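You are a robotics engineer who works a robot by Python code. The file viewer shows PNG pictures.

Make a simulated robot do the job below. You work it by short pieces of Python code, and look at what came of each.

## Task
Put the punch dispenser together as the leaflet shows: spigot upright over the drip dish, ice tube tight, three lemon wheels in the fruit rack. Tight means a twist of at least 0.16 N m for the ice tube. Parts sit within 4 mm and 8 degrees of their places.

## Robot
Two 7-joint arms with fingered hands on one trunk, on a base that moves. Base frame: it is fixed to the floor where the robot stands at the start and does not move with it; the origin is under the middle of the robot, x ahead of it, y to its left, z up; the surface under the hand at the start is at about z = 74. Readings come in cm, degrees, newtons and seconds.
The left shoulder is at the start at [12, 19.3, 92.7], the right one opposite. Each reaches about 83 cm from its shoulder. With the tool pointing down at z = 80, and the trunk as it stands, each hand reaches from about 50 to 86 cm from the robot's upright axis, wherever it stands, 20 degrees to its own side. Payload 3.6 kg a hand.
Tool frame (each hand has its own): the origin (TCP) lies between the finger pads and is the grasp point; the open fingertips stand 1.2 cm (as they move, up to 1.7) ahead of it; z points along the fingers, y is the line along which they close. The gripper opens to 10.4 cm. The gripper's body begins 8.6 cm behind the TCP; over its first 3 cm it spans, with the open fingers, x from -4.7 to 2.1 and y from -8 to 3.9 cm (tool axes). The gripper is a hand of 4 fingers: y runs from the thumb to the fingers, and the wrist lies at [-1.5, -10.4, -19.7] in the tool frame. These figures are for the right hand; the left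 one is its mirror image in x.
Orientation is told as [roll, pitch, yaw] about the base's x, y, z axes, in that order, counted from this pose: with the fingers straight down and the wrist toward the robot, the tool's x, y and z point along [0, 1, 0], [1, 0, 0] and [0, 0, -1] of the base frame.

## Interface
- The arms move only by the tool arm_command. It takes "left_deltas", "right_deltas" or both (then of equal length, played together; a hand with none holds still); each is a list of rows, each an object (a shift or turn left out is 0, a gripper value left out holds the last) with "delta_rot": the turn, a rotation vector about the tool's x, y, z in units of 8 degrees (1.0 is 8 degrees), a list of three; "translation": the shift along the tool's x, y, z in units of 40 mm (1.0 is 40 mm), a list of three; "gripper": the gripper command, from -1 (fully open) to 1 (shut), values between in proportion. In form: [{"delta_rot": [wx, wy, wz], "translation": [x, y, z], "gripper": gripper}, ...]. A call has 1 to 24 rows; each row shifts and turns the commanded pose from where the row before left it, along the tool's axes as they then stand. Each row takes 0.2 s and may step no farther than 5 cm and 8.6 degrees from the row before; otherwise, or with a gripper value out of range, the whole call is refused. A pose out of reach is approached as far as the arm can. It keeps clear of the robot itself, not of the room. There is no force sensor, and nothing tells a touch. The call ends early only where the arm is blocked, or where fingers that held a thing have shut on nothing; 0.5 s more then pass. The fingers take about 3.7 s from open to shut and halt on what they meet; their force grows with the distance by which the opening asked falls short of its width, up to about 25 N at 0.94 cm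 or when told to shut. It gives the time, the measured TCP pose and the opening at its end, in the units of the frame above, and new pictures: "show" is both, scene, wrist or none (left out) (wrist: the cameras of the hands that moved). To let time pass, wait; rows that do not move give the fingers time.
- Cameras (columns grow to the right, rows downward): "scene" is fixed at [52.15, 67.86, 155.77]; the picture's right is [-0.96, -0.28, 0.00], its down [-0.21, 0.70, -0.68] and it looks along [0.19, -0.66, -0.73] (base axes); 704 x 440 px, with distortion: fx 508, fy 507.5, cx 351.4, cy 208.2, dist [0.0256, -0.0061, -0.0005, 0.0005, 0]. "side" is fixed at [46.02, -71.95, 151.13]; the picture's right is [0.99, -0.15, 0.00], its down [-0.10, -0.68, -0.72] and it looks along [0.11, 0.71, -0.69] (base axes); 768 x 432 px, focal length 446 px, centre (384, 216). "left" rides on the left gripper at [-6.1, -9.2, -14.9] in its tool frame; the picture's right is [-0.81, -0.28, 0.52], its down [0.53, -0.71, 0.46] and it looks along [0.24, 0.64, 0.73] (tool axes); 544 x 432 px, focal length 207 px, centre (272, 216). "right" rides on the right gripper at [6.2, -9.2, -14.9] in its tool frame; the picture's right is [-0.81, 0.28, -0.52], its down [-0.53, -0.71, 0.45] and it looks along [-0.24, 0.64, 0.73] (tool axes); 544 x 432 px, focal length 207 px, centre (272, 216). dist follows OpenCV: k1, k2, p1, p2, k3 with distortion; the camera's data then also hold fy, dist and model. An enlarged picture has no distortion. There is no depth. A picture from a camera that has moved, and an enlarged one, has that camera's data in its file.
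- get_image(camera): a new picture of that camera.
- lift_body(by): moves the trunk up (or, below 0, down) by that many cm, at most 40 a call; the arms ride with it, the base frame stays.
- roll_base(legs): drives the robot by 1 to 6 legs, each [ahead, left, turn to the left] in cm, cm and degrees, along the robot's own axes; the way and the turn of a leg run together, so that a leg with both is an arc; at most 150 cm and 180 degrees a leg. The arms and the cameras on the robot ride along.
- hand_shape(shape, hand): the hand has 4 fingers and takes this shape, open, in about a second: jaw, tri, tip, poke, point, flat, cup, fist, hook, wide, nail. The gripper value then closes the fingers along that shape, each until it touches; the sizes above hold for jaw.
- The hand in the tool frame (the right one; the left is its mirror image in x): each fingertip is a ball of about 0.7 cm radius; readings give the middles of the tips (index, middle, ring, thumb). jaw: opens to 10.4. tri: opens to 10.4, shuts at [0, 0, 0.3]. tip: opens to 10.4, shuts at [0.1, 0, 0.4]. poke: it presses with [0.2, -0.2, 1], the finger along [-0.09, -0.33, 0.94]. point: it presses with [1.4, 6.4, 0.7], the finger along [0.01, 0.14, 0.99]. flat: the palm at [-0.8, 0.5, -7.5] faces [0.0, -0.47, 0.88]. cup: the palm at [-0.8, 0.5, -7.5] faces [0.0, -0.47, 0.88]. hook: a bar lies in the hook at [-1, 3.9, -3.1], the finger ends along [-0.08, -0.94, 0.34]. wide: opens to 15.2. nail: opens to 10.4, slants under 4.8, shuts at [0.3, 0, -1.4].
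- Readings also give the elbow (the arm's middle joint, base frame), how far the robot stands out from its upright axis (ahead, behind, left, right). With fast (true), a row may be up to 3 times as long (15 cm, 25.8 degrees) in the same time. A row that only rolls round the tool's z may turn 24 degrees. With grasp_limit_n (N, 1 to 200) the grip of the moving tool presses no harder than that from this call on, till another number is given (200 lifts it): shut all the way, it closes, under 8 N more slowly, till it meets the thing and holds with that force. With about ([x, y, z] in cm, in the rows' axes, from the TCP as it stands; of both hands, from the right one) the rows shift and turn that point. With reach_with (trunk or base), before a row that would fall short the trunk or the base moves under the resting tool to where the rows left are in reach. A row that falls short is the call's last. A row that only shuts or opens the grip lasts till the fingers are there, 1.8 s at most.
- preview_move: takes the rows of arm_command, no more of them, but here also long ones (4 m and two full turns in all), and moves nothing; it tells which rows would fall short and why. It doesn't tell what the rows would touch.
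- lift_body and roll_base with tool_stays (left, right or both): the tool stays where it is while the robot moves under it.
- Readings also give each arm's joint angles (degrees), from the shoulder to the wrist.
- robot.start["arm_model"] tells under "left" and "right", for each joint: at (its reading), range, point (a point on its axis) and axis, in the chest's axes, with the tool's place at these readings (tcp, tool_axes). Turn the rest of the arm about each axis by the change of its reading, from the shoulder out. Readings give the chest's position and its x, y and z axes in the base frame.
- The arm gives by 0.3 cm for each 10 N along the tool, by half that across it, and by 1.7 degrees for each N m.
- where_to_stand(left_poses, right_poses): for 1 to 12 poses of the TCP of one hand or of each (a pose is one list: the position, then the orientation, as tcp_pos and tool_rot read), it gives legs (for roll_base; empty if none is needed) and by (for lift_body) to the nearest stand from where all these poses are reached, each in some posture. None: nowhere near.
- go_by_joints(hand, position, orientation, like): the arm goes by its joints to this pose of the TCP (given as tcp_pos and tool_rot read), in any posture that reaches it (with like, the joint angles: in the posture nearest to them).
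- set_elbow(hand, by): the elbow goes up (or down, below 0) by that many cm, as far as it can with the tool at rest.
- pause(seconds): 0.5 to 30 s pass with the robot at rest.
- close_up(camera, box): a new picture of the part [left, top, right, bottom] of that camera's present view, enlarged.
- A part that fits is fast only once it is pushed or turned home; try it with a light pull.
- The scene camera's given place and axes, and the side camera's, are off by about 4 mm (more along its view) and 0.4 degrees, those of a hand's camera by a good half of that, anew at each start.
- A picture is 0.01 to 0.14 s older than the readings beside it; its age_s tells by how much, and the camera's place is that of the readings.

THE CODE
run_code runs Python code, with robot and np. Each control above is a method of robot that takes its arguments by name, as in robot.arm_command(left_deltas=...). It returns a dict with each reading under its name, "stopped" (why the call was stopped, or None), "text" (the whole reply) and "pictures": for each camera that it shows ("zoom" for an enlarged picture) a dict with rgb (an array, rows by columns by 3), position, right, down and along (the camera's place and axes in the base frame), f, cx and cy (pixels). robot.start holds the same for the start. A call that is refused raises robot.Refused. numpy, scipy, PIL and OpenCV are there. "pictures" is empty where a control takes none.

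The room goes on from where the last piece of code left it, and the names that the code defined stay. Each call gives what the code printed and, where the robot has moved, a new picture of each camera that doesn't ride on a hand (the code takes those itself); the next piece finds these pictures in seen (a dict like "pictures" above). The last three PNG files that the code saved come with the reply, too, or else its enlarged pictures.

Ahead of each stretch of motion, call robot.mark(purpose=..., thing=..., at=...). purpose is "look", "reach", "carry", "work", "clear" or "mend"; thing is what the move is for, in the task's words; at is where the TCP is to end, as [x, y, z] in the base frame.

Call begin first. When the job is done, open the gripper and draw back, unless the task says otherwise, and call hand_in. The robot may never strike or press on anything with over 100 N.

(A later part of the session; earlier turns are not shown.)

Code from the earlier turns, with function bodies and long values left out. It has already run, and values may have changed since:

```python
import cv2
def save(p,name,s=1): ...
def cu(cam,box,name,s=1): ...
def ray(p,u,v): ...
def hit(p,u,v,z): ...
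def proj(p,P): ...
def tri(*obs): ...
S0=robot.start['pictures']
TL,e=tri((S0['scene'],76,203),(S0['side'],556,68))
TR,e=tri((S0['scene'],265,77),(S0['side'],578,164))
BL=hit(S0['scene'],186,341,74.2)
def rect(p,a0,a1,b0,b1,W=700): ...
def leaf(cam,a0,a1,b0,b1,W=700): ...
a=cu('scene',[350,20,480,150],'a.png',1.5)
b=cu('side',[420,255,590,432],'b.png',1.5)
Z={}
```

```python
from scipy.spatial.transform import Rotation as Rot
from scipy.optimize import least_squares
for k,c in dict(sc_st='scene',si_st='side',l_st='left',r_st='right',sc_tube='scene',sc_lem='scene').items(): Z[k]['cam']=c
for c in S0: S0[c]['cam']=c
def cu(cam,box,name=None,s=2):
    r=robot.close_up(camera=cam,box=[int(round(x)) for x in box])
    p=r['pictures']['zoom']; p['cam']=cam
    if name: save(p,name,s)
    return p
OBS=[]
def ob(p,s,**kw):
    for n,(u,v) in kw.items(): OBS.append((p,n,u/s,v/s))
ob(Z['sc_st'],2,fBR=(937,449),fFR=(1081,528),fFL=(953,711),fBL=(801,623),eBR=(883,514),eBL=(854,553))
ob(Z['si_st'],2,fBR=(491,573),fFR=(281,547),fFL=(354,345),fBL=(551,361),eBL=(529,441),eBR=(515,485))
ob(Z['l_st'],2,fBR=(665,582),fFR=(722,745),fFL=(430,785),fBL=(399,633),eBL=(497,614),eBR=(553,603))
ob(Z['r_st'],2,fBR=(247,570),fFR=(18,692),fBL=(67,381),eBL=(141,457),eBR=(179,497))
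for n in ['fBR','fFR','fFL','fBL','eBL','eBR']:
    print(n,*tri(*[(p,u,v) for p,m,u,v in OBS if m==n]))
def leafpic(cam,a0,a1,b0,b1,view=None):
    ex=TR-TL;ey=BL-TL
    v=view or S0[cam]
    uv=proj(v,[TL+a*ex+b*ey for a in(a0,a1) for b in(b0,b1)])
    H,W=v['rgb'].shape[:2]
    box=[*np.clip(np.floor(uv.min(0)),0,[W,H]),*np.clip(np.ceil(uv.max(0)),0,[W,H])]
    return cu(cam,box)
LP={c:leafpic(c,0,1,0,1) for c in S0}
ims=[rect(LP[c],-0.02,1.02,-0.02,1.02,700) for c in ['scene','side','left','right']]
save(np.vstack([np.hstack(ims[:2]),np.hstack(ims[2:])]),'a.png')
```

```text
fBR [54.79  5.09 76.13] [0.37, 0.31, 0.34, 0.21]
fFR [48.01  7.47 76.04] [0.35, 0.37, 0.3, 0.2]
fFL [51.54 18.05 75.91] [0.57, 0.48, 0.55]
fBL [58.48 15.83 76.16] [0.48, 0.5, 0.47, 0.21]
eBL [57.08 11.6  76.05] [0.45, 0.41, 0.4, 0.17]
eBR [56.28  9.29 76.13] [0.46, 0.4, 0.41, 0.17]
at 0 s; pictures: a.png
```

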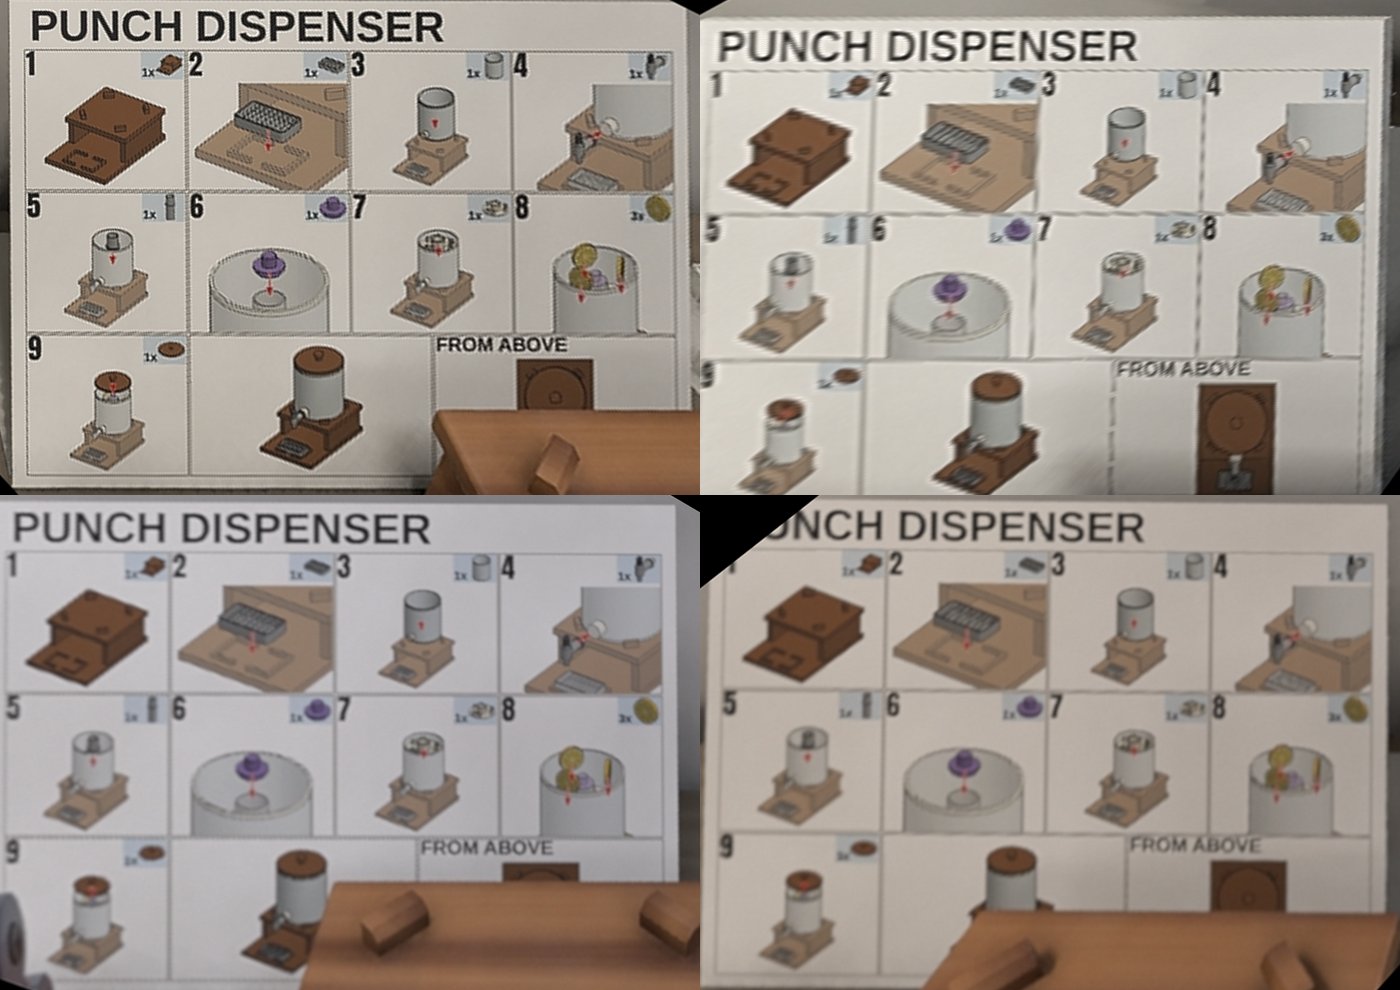

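```python
def gray(im): 
    g=cv2.cvtColor(im,cv2.COLOR_RGB2GRAY).astype(np.float32); return cv2.GaussianBlur(g,(0,0),1.5)
REF=gray(ims[0]); HH,WW=REF.shape
PATCH={'L1':(112,135),'L2':(268,125),'L3':(432,135),'L4':(590,135),'L5':(108,280),'L6':(268,270),'L7':(432,275),'L8':(595,272),'L9':(108,415),'L10':(400,36),'L11':(170,50),'L12':(640,70),'L13':(490,345)}
def leaf_uv(p,x,y):
    a=-0.02+1.04*x/(WW-1);b=-0.02+1.04*y/(HH-1)
    return proj(p,TL+a*(TR-TL)+b*(BL-TL))[0]+0.5
def leafmatch(p,thr=0.8,add=True):
    g=gray(rect(p,-0.02,1.02,-0.02,1.02,700));out={}
    for n,(x,y) in PATCH.items():
        h=26;t=REF[y-h:y+h+1,x-h:x+h+1]
        x0,y0=max(0,x-h-40),max(0,y-h-40)
        m=cv2.matchTemplate(g[y0:y+h+41,x0:x+h+41],t,cv2.TM_CCOEFF_NORMED)
        _,mx,_,(i,j)=cv2.minMaxLoc(m)
        if mx<thr or i in(0,m.shape[1]-1) or j in (0,m.shape[0]-1): continue
        di=0.5*(m[j,i-1]-m[j,i+1])/(m[j,i-1]-2*mx+m[j,i+1]);dj=0.5*(m[j-1,i]-m[j+1,i])/(m[j-1,i]-2*mx+m[j+1,i])
        u,v=leaf_uv(p,x0+i+di+h,y0+j+dj+h)
        out[n]=round(mx,2)
        if add: OBS.append((p,n,u,v))
    return out
for c in LP: print(c,leafmatch(LP[c]))
Z['sc_rack']=cu('scene',[300,120,435,205],'a.png')
Z['si_rack']=cu('side',[420,255,565,335],'b.png')
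Z['r_rack']=cu('right',[150,195,275,300],'c.png')
```

```text
scene {'L1': 1.0, 'L2': 1.0, 'L3': 1.0, 'L4': 1.0, 'L5': 1.0, 'L6': 1.0, 'L7': 1.0, 'L8': 1.0, 'L9': 1.0, 'L10': 1.0, 'L11': 1.0, 'L12': 1.0, 'L13': 1.0}
right {'L1': 0.96, 'L2': 0.94, 'L3': 0.98, 'L4': 0.99, 'L5': 0.97, 'L6': 0.98, 'L7': 0.98, 'L8': 0.96, 'L9': 0.97, 'L10': 0.97, 'L11': 0.97, 'L12': 0.98, 'L13': 0.95}
left {'L1': 0.97, 'L2': 0.96, 'L3': 0.98, 'L4': 0.99, 'L5': 0.98, 'L6': 0.98, 'L7': 0.99, 'L8': 0.98, 'L9': 0.97, 'L10': 0.98, 'L11': 0.97, 'L12': 0.98, 'L13': 0.97}
side {'L1': 0.97, 'L2': 0.97, 'L3': 0.98, 'L4': 0.99, 'L5': 0.98, 'L6': 0.99, 'L7': 0.98, 'L8': 0.97, 'L9': 0.96, 'L10': 0.98, 'L11': 0.96, 'L12': 0.99, 'L13': 0.96}
at 0 s; pictures: a.png, b.png, c.png
```

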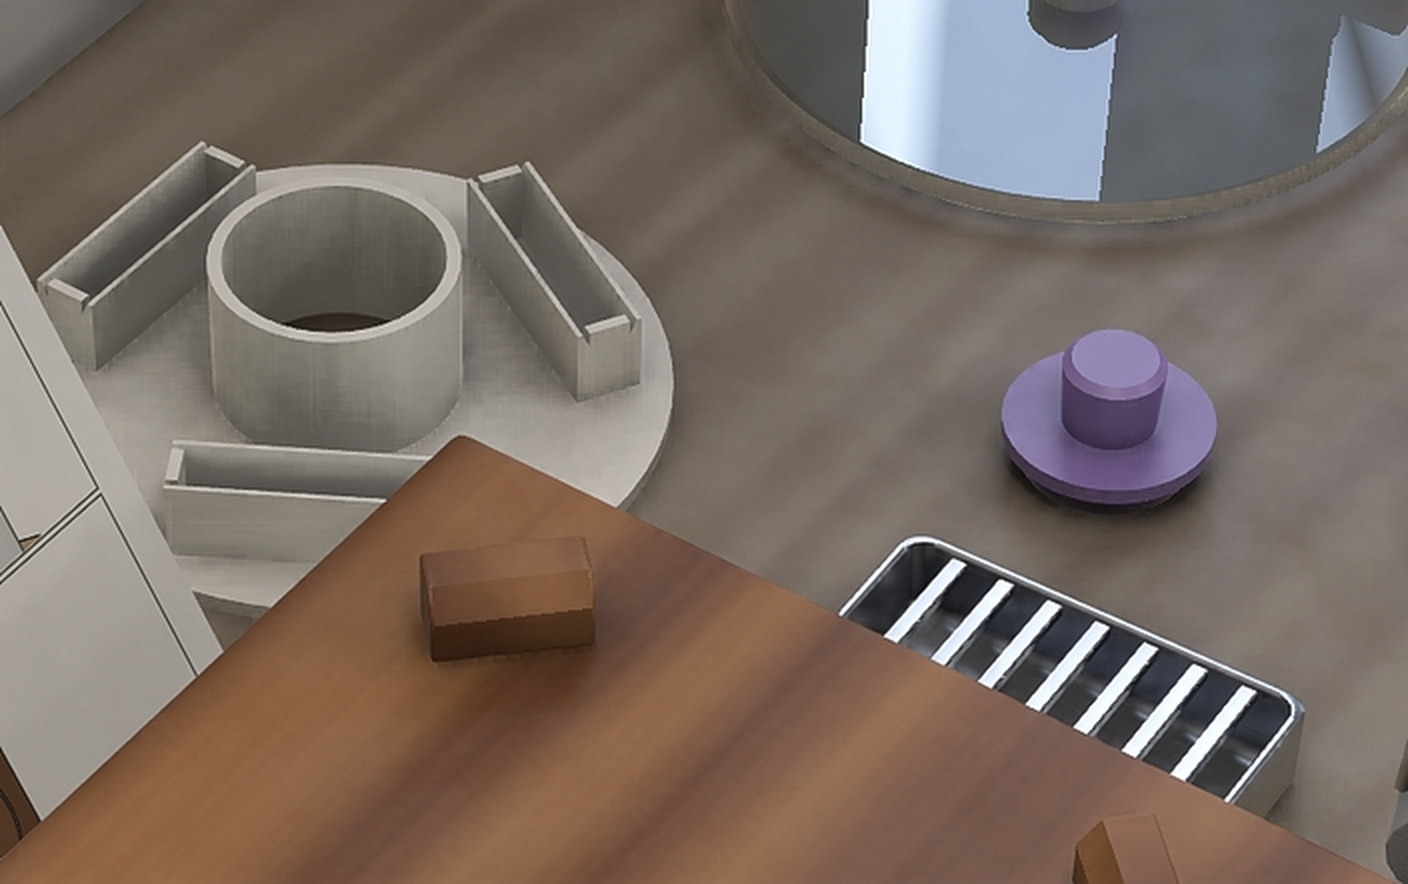

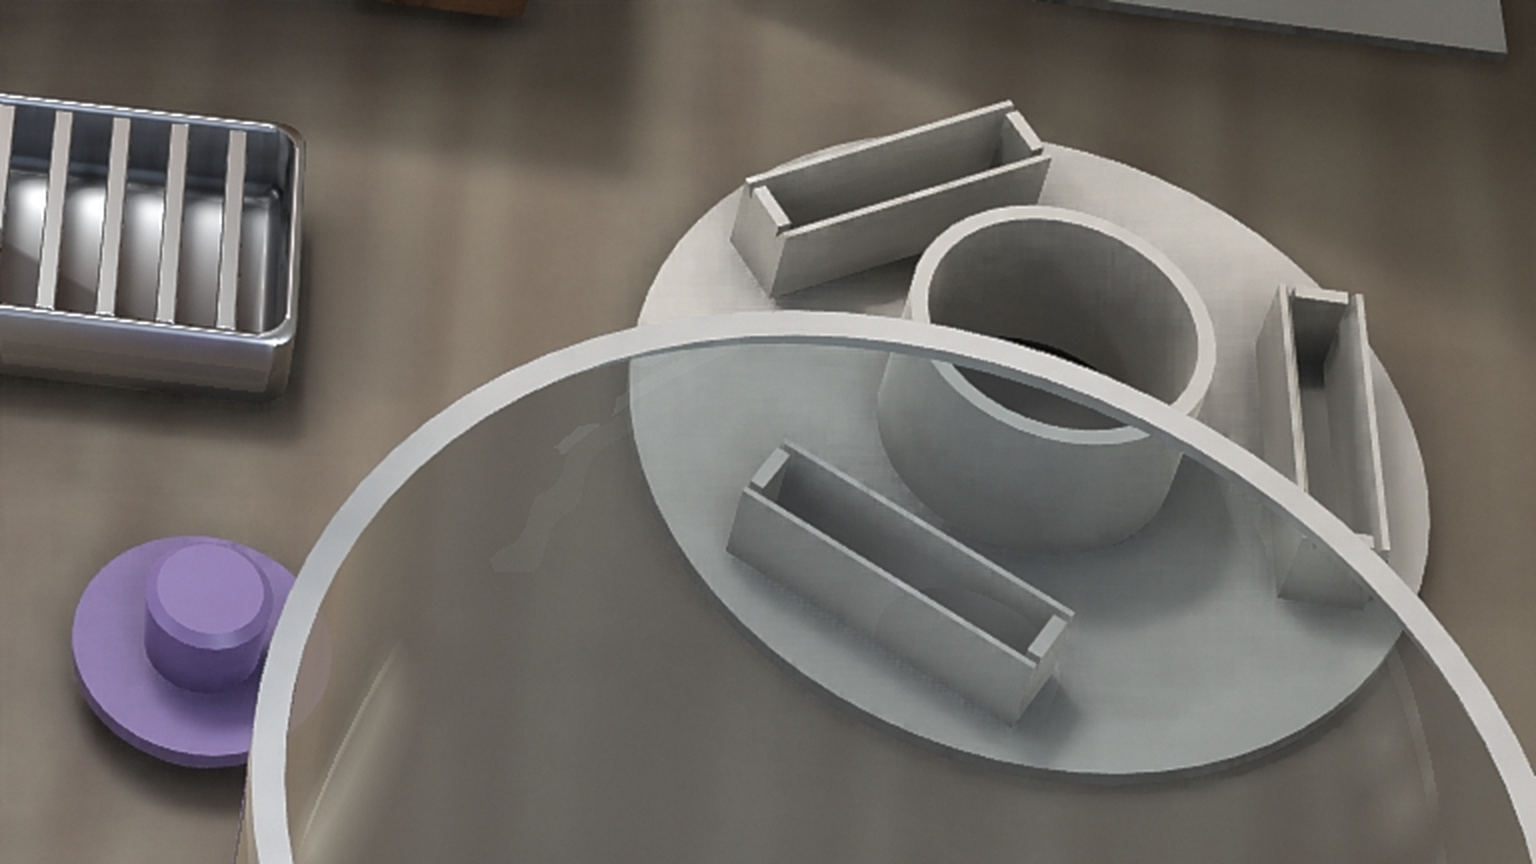

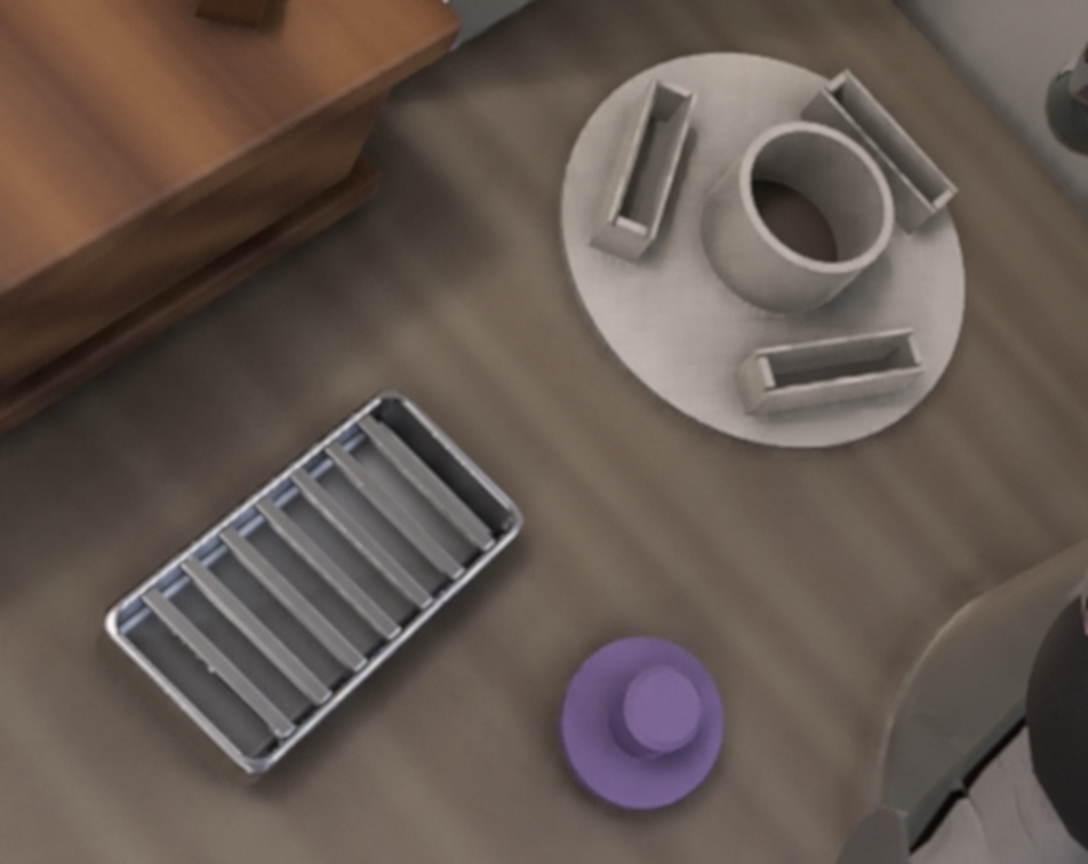

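```python
ob(Z['sc_rack'],2,Bmo=(203,142),Bpo=(38,280),Bpi=(93,306),Cpo=(529,162),Cpi=(468,180),Cmo=(642,320),Cmi=(578,338),Api=(173,440),Apo=(163,488),cap=(1115,358))
ob(Z['si_rack'],2,Amo=(746,178),Apo=(1009,100),Api=(1052,158),Ami=(787,238),Bpi=(1280,285),Bpo=(1363,295),Bmo=(1390,550),Cmi=(788,440),Cmo=(742,491),Cpi=(1075,613),Cpo=(1032,668),cap=(210,588))
ob(Z['r_rack'],2,Apo=(655,81),Api=(697,93),Amo=(609,224),Ami=(654,238),Bpo=(848,70),Bmo=(958,190),Bpi=(824,88),Cmi=(753,350),Cmo=(764,397),Cpi=(912,329),Cpo=(923,371),cap=(662,708))
CAMS=['scene','side','left','right']
COR={c:np.zeros(6) for c in CAMS}
def fix(p,cor=None):
    c=COR[p['cam']] if cor is None else cor
    R=np.stack([p['right'],p['down'],p['along']],1).astype(float)
    U,_,Vt=np.linalg.svd(R);R=U@Vt
    R2=R@Rot.from_rotvec(np.radians(c[3:])).as_matrix()
    q=dict(p);q['position']=np.array(p['position'])+R@c[:3];q['right'],q['down'],q['along']=R2.T
    return q
def bundle(verbose=True,extra=None):
    names=sorted({n for _,n,_,_ in OBS}); names=[n for n in names if sum(m==n for _,m,_,_ in OBS)>1]
    X0=np.array([tri(*[(fix(p),u,v) for p,m,u,v in OBS if m==n])[0] for n in names])
    pics={}
    for p,n,u,v in OBS:
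        if n in names: pics.setdefault(id(p),(p,[],[]));pics[id(p)][1].append(names.index(n));pics[id(p)][2].append((u,v))
    poses=sorted({(p['cam'],)+tuple(np.round(p['position'],1)) for p,_,_ in pics.values() if p['cam'] in('left','right')})
    n0=24+6*len(poses)
    def res(x,det=False):
        C=x[:24].reshape(4,6);Q=x[24:n0].reshape(-1,6);X=x[n0:].reshape(-1,3);r=[]
        for p,ii,uv in pics.values():
            c=C[CAMS.index(p['cam'])]
            if p['cam'] in('left','right'): c=c+Q[poses.index((p['cam'],)+tuple(np.round(p['position'],1)))]
            e=(proj(fix(p,c),X[ii])-np.array(uv))
            if det: print(p['cam'],len(ii),'rms px',round(float(np.sqrt((e**2).mean())),2),'max',round(float(abs(e).max()),2))
            r.append(e.ravel()/0.5)
        for i,c in enumerate(CAMS):
            s=np.array([.3,.3,.5,.3,.3,.3])*(1 if i<2 else 0.55); r.append(C[i]/s)
        r.append((Q/np.array([.04,.04,.04,.08,.08,.08])).ravel())
        D=dict(zip(names,X))
        for grp in (['fBR','fFR','fFL','fBL','eBL','eBR'],['Amo','Apo','Api','Ami','Bpi','Bpo','Bmo','Cmi','Cmo','Cpi','Cpo'],['L1','L3','L4']):
            z=np.array([D[n][2] for n in grp]); r.append((z-z.mean())/(0.03 if grp[0]!='L1' else 0.3))
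        if extra: r.append(extra(C,D))
        return np.concatenate(r)
    x0=np.concatenate([np.concatenate([COR[c] for c in CAMS]),np.zeros(n0-24),X0.ravel()])
    s=least_squares(res,x0,loss='soft_l1',f_scale=2)
    for i,c in enumerate(CAMS): COR[c]=s.x[6*i:6*i+6]
    cov=np.linalg.inv(s.jac.T@s.jac);sd=np.sqrt(np.diag(cov))
    if verbose:
        res(s.x,True)
        for i,c in enumerate(CAMS): print(c,COR[c],sd[6*i:6*i+6])
        print('pt sd',sd[n0:].reshape(-1,3).mean(0))
    return dict(zip(names,s.x[n0:].reshape(-1,3)))
PT=bundle()
for n in PT: print(n,PT[n])
```

```text
scene 6 rms px 0.55 max 1.12
side 6 rms px 0.95 max 2.6
left 6 rms px 0.64 max 1.49
right 5 rms px 0.41 max 0.97
scene 13 rms px 0.07 max 0.12
right 13 rms px 0.13 max 0.23
left 13 rms px 0.11 max 0.31
side 13 rms px 0.06 max 0.13
scene 10 rms px 0.31 max 0.72
side 12 rms px 0.3 max 0.94
right 12 rms px 0.82 max 2.56
scene [ 0.14  0.04 -0.21 -0.3   0.05 -0.18] [0.22 0.21 0.31 0.1  0.11 0.11]
side [ 0.02 -0.13 -0.33  0.12  0.07  0.06] [0.2  0.21 0.32 0.1  0.11 0.1 ]
left [ 0.14 -0.01  0.18  0.19  0.19  0.2 ] [0.14 0.14 0.17 0.15 0.13 0.13]
right [-0.04 -0.09 -0.11 -0.04 -0.17 -0.29] [0.13 0.13 0.17 0.11 0.13 0.12]
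pt sd [0.22 0.18 0.24]
Ami [ 78.55 -15.96  75.94]
Amo [ 78.19 -14.4   75.97]
Api [ 84.65 -14.75  75.93]
Apo [ 84.31 -13.17  75.94]
Bmo [ 87.46 -24.97  75.93]
Bpi [ 87.96 -18.6   75.93]
Bpo [ 89.48 -19.09  75.93]
Cmi [ 76.92 -20.73  75.91]
Cmo [ 75.66 -21.76  75.9 ]
Cpi [ 80.98 -25.42  75.93]
Cpo [ 79.75 -26.45  75.93]
L1 [100.13  24.76  92.93]
L10 [97.24  6.71 98.28]
L11 [101.46  20.41  97.48]
L12 [91.42 -7.07 96.5 ]
L13 [86.43  4.75 81.71]
L2 [97.29 15.45 93.47]
L3 [93.7   5.89 92.96]
L4 [90.52 -3.41 93.  ]
L5 [95.98 26.52 85.12]
L6 [93.06 17.   85.69]
L7 [89.63  7.4  85.45]
L8 [86.44 -2.22 85.63]
L9 [92.05 27.95 77.9 ]
cap [ 64.8  -22.82  76.55]
eBL [56.93 11.74 76.11]
eBR [56.14  9.44 76.14]
fBL [58.34 15.98 76.14]
fBR [54.65  5.26 76.13]
fFL [51.46 18.21 76.1 ]
fFR [47.87  7.61 76.12]
at 0 s; pictures: none, as the robot has not moved
```

```python
a['cam']='scene';b['cam']='side';Z['sc_jar']=a;Z['si_jar']=b
def T(*o,s=2): return tri(*[(fix(Z[k] if isinstance(k,str) else k),u/s,v/s) for k,u,v in o])
def Hh(k,u,v,z,s=2): return hit(fix(Z[k] if isinstance(k,str) else k),u/s,v/s,z)
def circ(views,z0,fixz=False,r=None):
    V=[(fix(Z[k] if isinstance(k,str) else k),np.array(pts,float)/s) for k,s,pts in views]
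    P=np.array([hit(p,u,v,z0) for p,pts in V for u,v in pts]);c0=P.mean(0)
    def res(x):
        z=z0 if fixz else x[2]
        P=np.array([hit(p,u,v,z) for p,pts in V for u,v in pts])
        return np.r_[np.linalg.norm(P[:,:2]-x[:2],axis=1)-x[3],(x[2]-z0)*(1 if fixz else 1e-4),0 if r is None else 10*(x[3]-r)]
    s=least_squares(res,[c0[0],c0[1],z0,np.linalg.norm(P-c0,axis=1).mean()])
    return s.x,round(float(np.sqrt((s.fun**2).mean())),3)
print('jar inner',circ([('sc_jar',1.5,[(318,155),(490,63),(692,170),(520,257),(400,238),(640,231),(370,88),(640,103)]),('si_jar',1.5,[(366,255),(530,113),(799,330),(625,491),(450,423),(740,458),(420,148),(700,170)])],93))
print('jar outer',circ([('sc_jar',1.5,[(306,155),(490,56),(704,170)]),('si_jar',1.5,[(352,255),(530,104),(814,330)])],93))
print('jar stud top',T(('sc_jar',471,480),('si_jar',505,490),s=1.5))
print('rack hub outer',circ([('sc_rack',2,[(207,265),(335,178),(462,255),(335,343)]),('si_rack',2,[(910,295),(1035,205),(1216,355),(1105,444)]),('r_rack',2,[(741,180),(803,123),(894,215),(832,272)])],78))
print('rack hub inner',circ([('sc_rack',2,[(221,265),(335,186),(448,255),(335,332)]),('si_rack',2,[(928,297),(1035,218),(1198,352),(1100,429)]),('r_rack',2,[(751,180),(803,132),(885,213),(830,262)])],78))
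print('rack disc',circ([('sc_rack',2,[(350,164),(674,380),(620,265),(640,478),(230,601)]),('si_rack',2,[(629,370),(1430,520),(1110,773),(1200,198),(700,217),(800,660)]),('r_rack',2,[(562,210),(725,52),(965,280),(805,446)])],74.3))
print('cap disc',circ([('sc_rack',2,[(1002,422),(1217,422),(1110,491),(1040,360),(1185,365)]),('si_rack',2,[(72,635),(210,756),(130,548),(270,553)]),('r_rack',2,[(563,720),(640,636),(723,720),(640,806)])],75))
print('cap knob',circ([('sc_rack',2,[(1062,368),(1167,368),(1115,400)]),('si_rack',2,[(146,595),(274,600),(210,648)])],76.3,True))
Z['si_tube']=cu('side',[385,120,470,165],'a.png')
Z['l_tube']=cu('left',[240,195,315,260],'b.png')
Z['r_tube']=cu('right',[0,50,100,150],'c.png')
for n,o in dict(tBR=[('sc_st',568,30),('si_st',1245,599),('l_st',615,39),('r_st',794,324)],tFR=[('sc_st',968,222),('si_st',528,511),('l_st',795,396),('r_st',385,567)],tFL=[('sc_st',684,569),('si_st',647,90),('l_st',222,546)],tBL=[('sc_st',256,319),('si_st',1262,155),('l_st',191,217),('r_st',530,36)],bFR=[('sc_st',1162,467),('si_st',204,673),('l_st',906,768),('r_st',82,828)],bFL=[('sc_st',910,844),('si_st',356,260),('l_st',322,836)]).items():
    PT[n]=T(*o)[0];print(n,*T(*o))
```

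```text
jar inner (array([ 69.15, -39.4 ,  93.59,   8.51]), 0.088)
jar outer (array([ 69.12, -39.45,  93.65,   9.09]), 0.015)
jar stud top (array([ 69.13, -39.37,  75.38]), [0.05, 0.05])
rack hub outer (array([ 82.51, -19.98,  77.55,   2.91]), 0.042)
rack hub inner (array([ 82.5 , -19.99,  77.58,   2.56]), 0.042)
rack disc (array([ 82.52, -19.95,  73.96,   7.83]), 0.05)
cap disc (array([ 64.83, -22.86,  74.8 ,   2.49]), 0.056)
cap knob (array([ 64.82, -22.84,  76.3 ,   1.18]), 0.022)
tBR [75.73 -7.71 84.45] [0.08, 0.08, 0.13, 0.12]
tFR [55.35 -0.82 84.49] [0.06, 0.11, 0.06, 0.18]
tFL [62.48 20.34 84.55] [0.04, 0.05, 0.06]
tBL [82.92 13.29 84.53] [0.03, 0.01, 0.08, 0.09]
bFR [44.83  2.83 75.3 ] [0.08, 0.04, 0.13, 0.12]
bFL [51.99 24.   75.17] [0.05, 0.03, 0.07]
at 0 s; pictures: a.png, b.png, c.png
```

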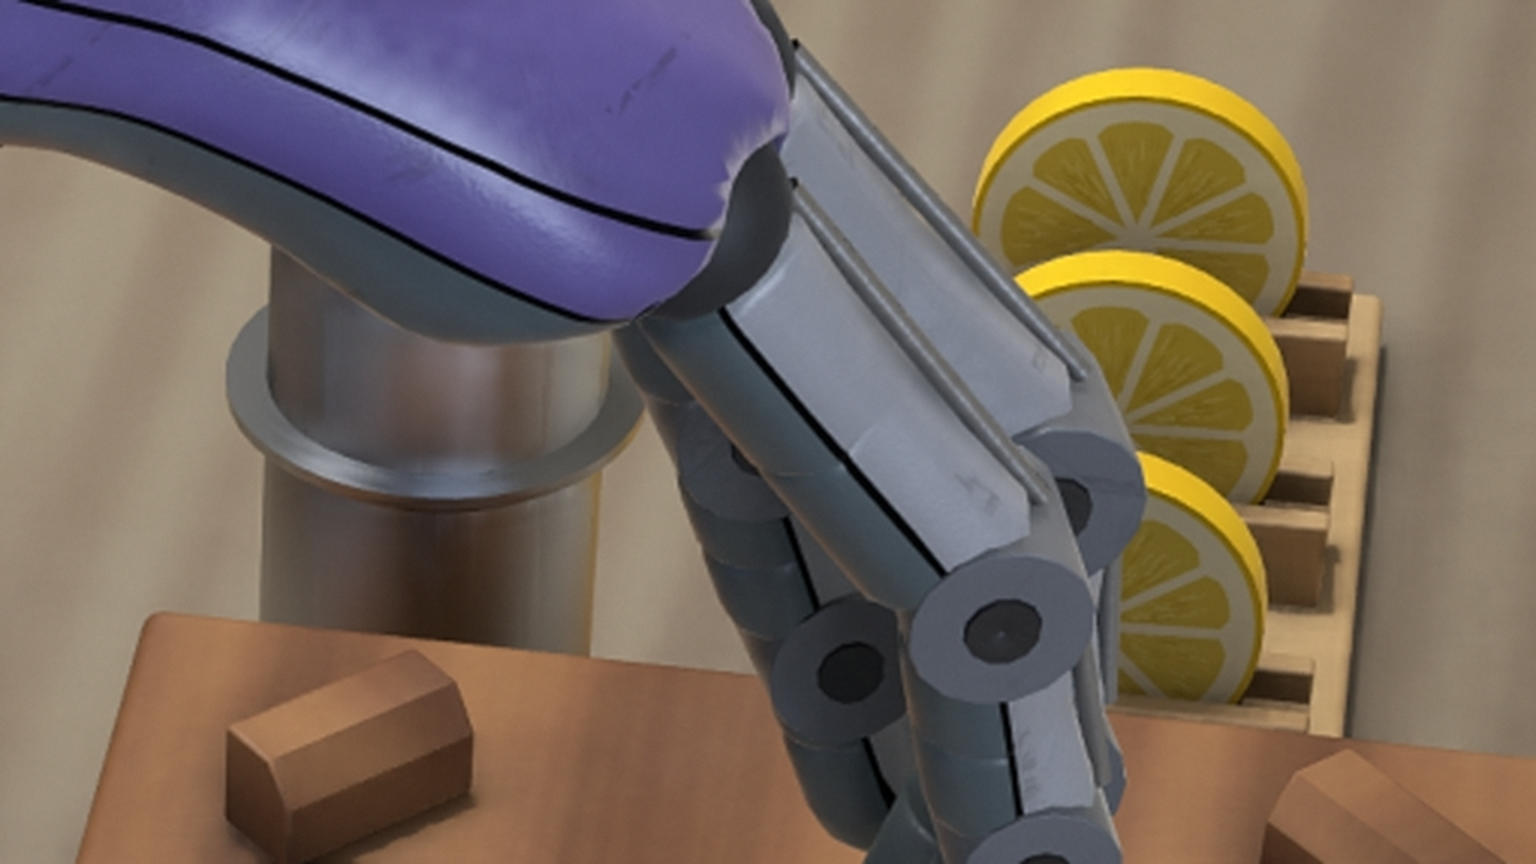

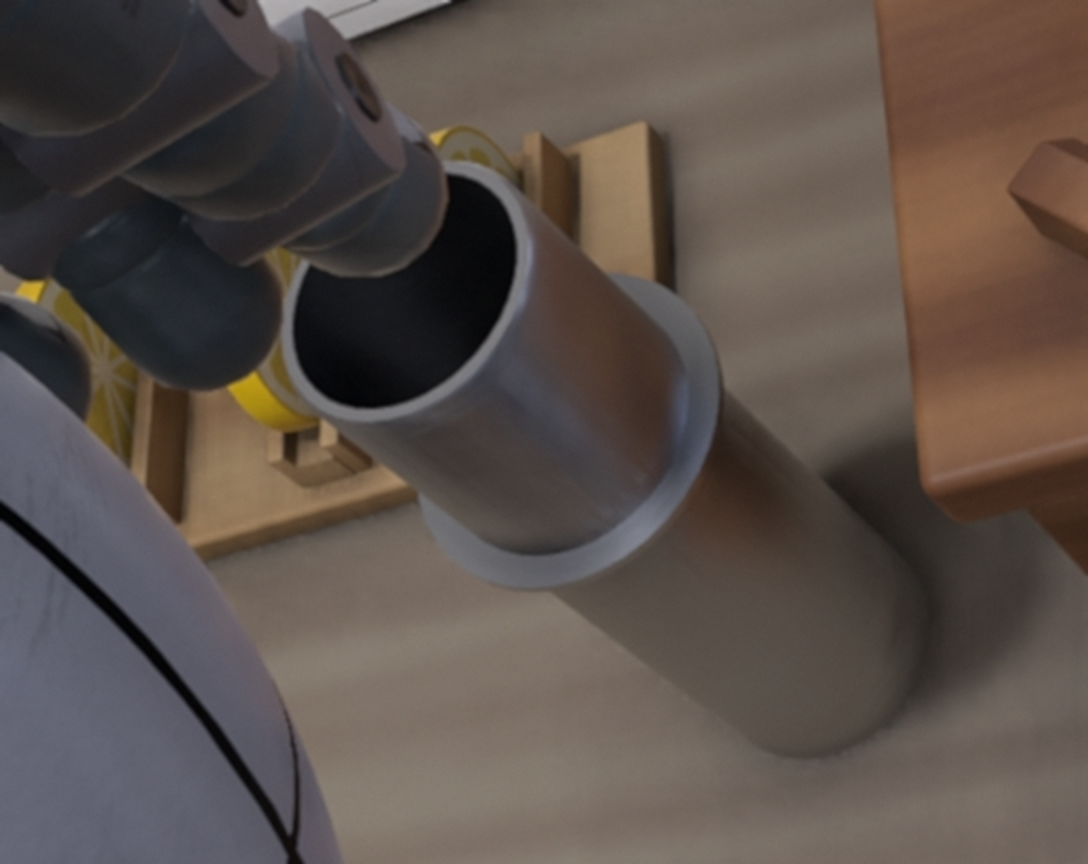

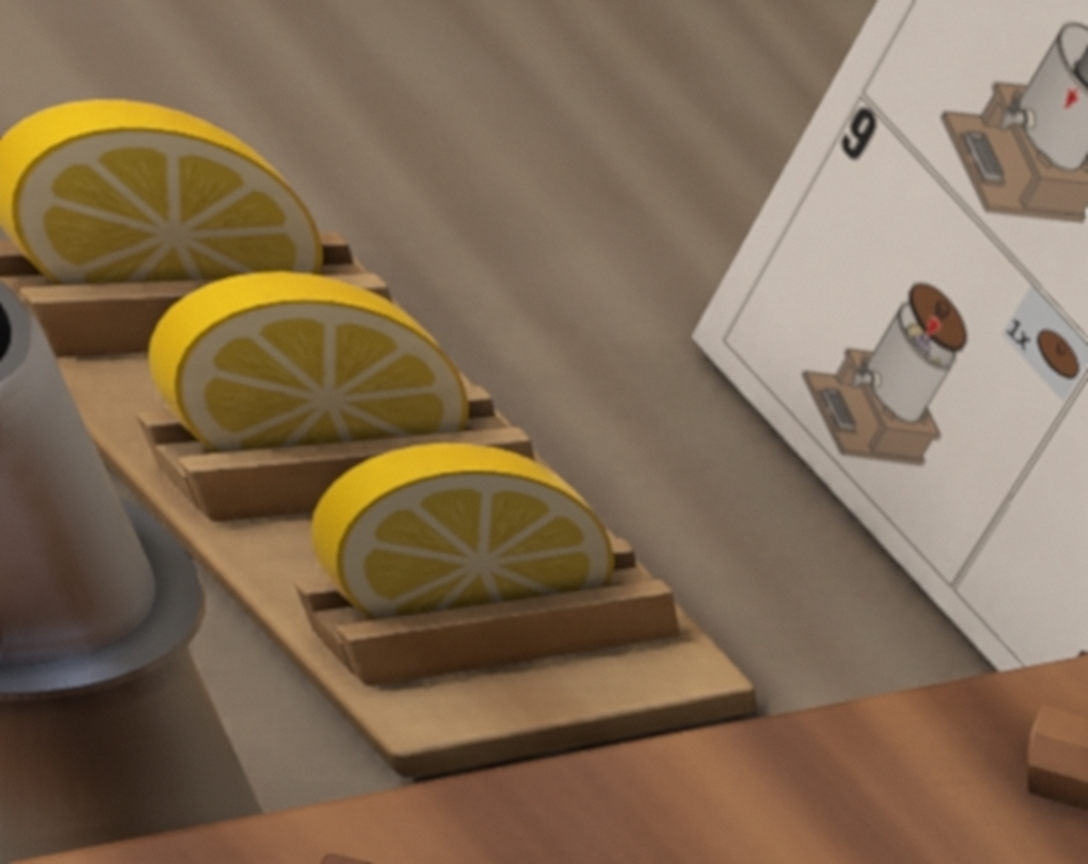

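```python
print('tube inner',circ([('sc_tube',2,[(551,212),(686,99),(820,208),(686,324)]),('l_tube',2,[(294,330),(365,408),(517,245),(460,176),(470,357)])],90))
print('tube outer',circ([('sc_tube',2,[(533,215),(686,88),(838,210),(686,340)])],89.5,True))
print('collar',circ([('sc_tube',2,[(513,400),(694,549),(875,397)]),('l_tube',2,[(721,385),(535,588),(660,284),(420,505),(650,540)]),('si_tube',2,[(226,375),(440,498),(620,440)])],85))
print('lem near face', T(('r_tube',174,231),('si_tube',1136,237)),T(('r_tube',329,397),('si_tube',1114,426)))
for u,v in [(862,196),(689,384),(506,584)]: print('lem far face',Hh('sc_lem',u,v,77.2))
print(Hh('r_tube',482,563,77.2))
print('board',T(('sc_lem',1098,240),('r_tube',395,757)),T(('sc_lem',838,66),('r_tube',753,686),('l_tube',646,121)))
Z['r_sp']=cu('right',[80,278,150,345],'a.png')
Z['l_sp']=cu('left',[448,195,525,250],'b.png')
Z['si_sp']=cu('side',[340,245,395,285],'c.png')
```

```text
tube inner (array([67.63, 25.69, 89.93,  2.18]), 0.022)
tube outer (array([67.71, 25.46, 89.5 ,  2.49]), 0.011)
collar (array([67.65, 25.68, 84.43,  3.11]), 0.025)
lem near face (array([82.24, 38.14, 77.48]), [0.06, 0.06]) (array([80.55, 33.03, 77.34]), [0.05, 0.05])
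lem far face [78.97 28.52 77.2 ]
lem far face [80.76 33.84 77.2 ]
lem far face [82.5  39.09 77.2 ]
[78.87 27.9  77.2 ]
board (array([74.35, 26.6 , 74.4 ]), [0.08, 0.08]) (array([81.86, 24.09, 74.49]), [0.04, 0.06, 0.03])
at 0 s; pictures: a.png, b.png, c.png
```

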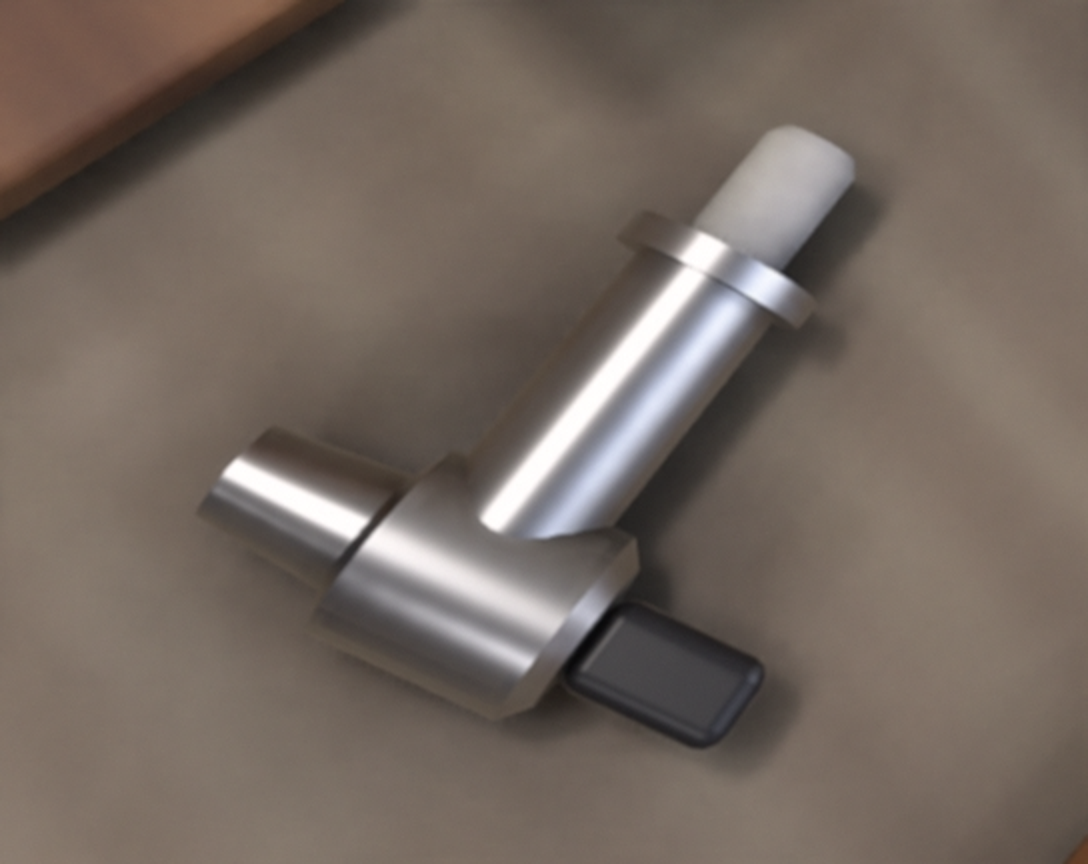

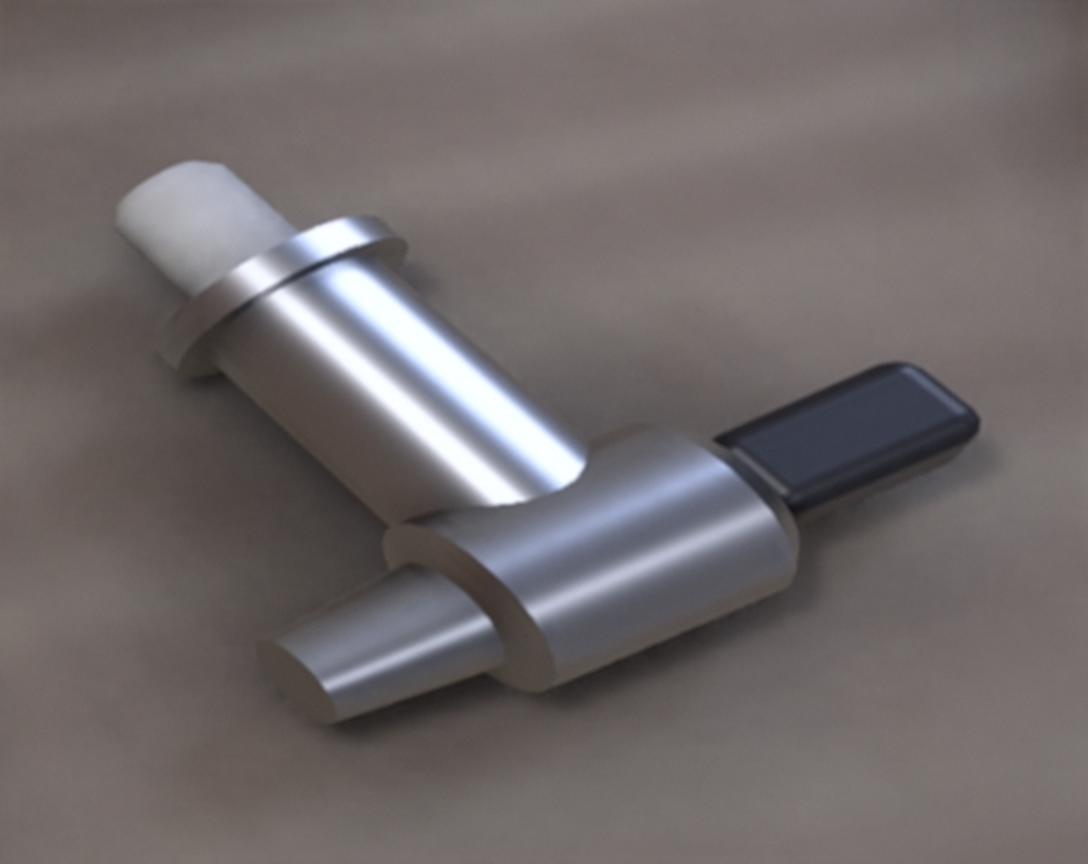

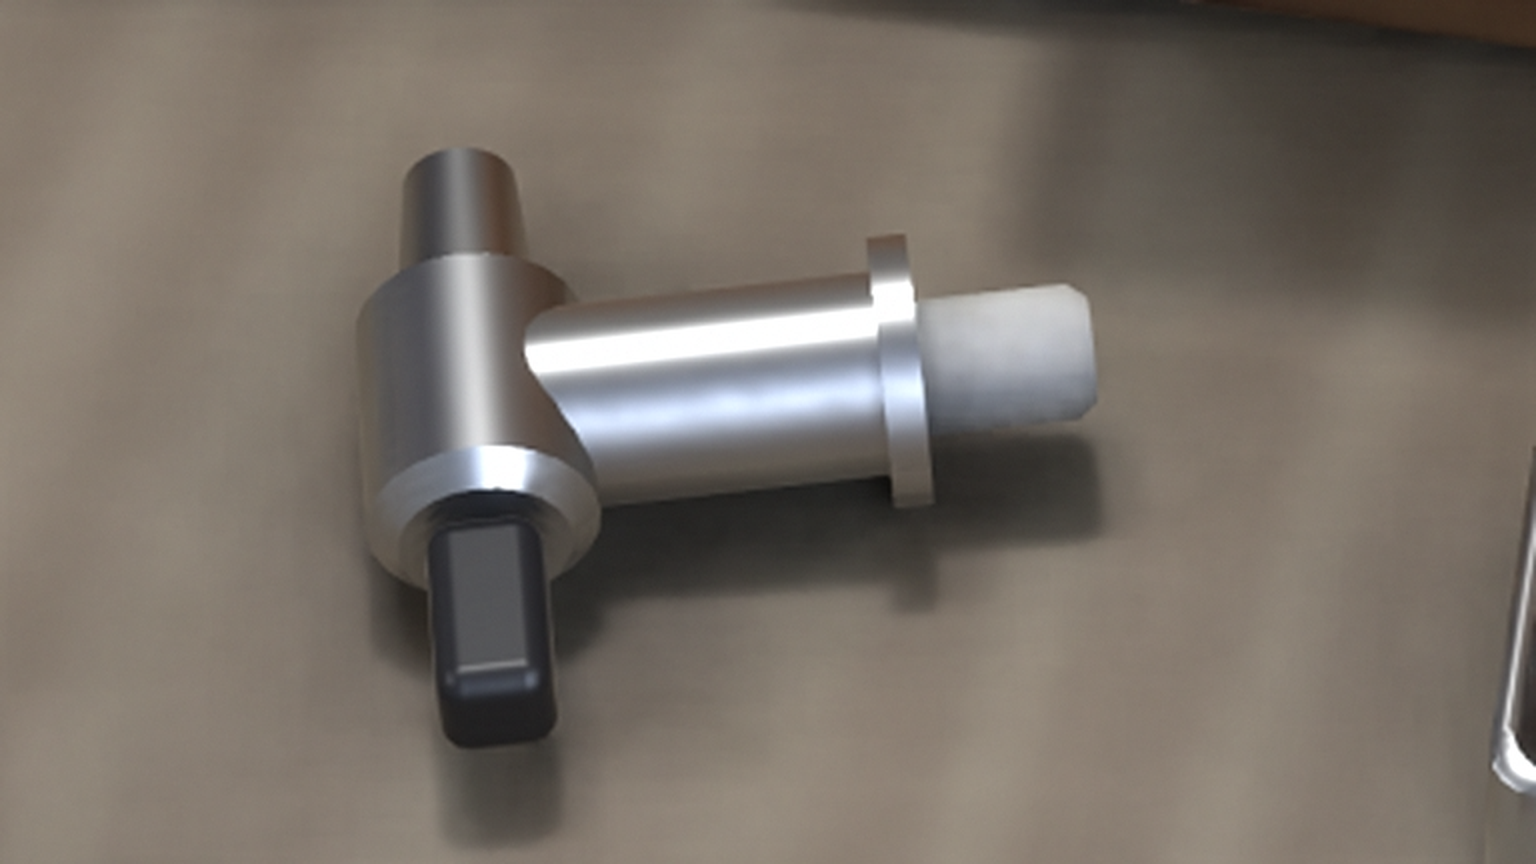

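```python
Z['sc_lh']=cu('scene',[425,95,615,245],'a.png')
Z['si_rh']=cu('side',[300,40,470,190],'b.png')
Z['si_lid']=cu('side',[295,285,415,390],'c.png')
```

```text
at 0 s; pictures: a.png, b.png, c.png
```

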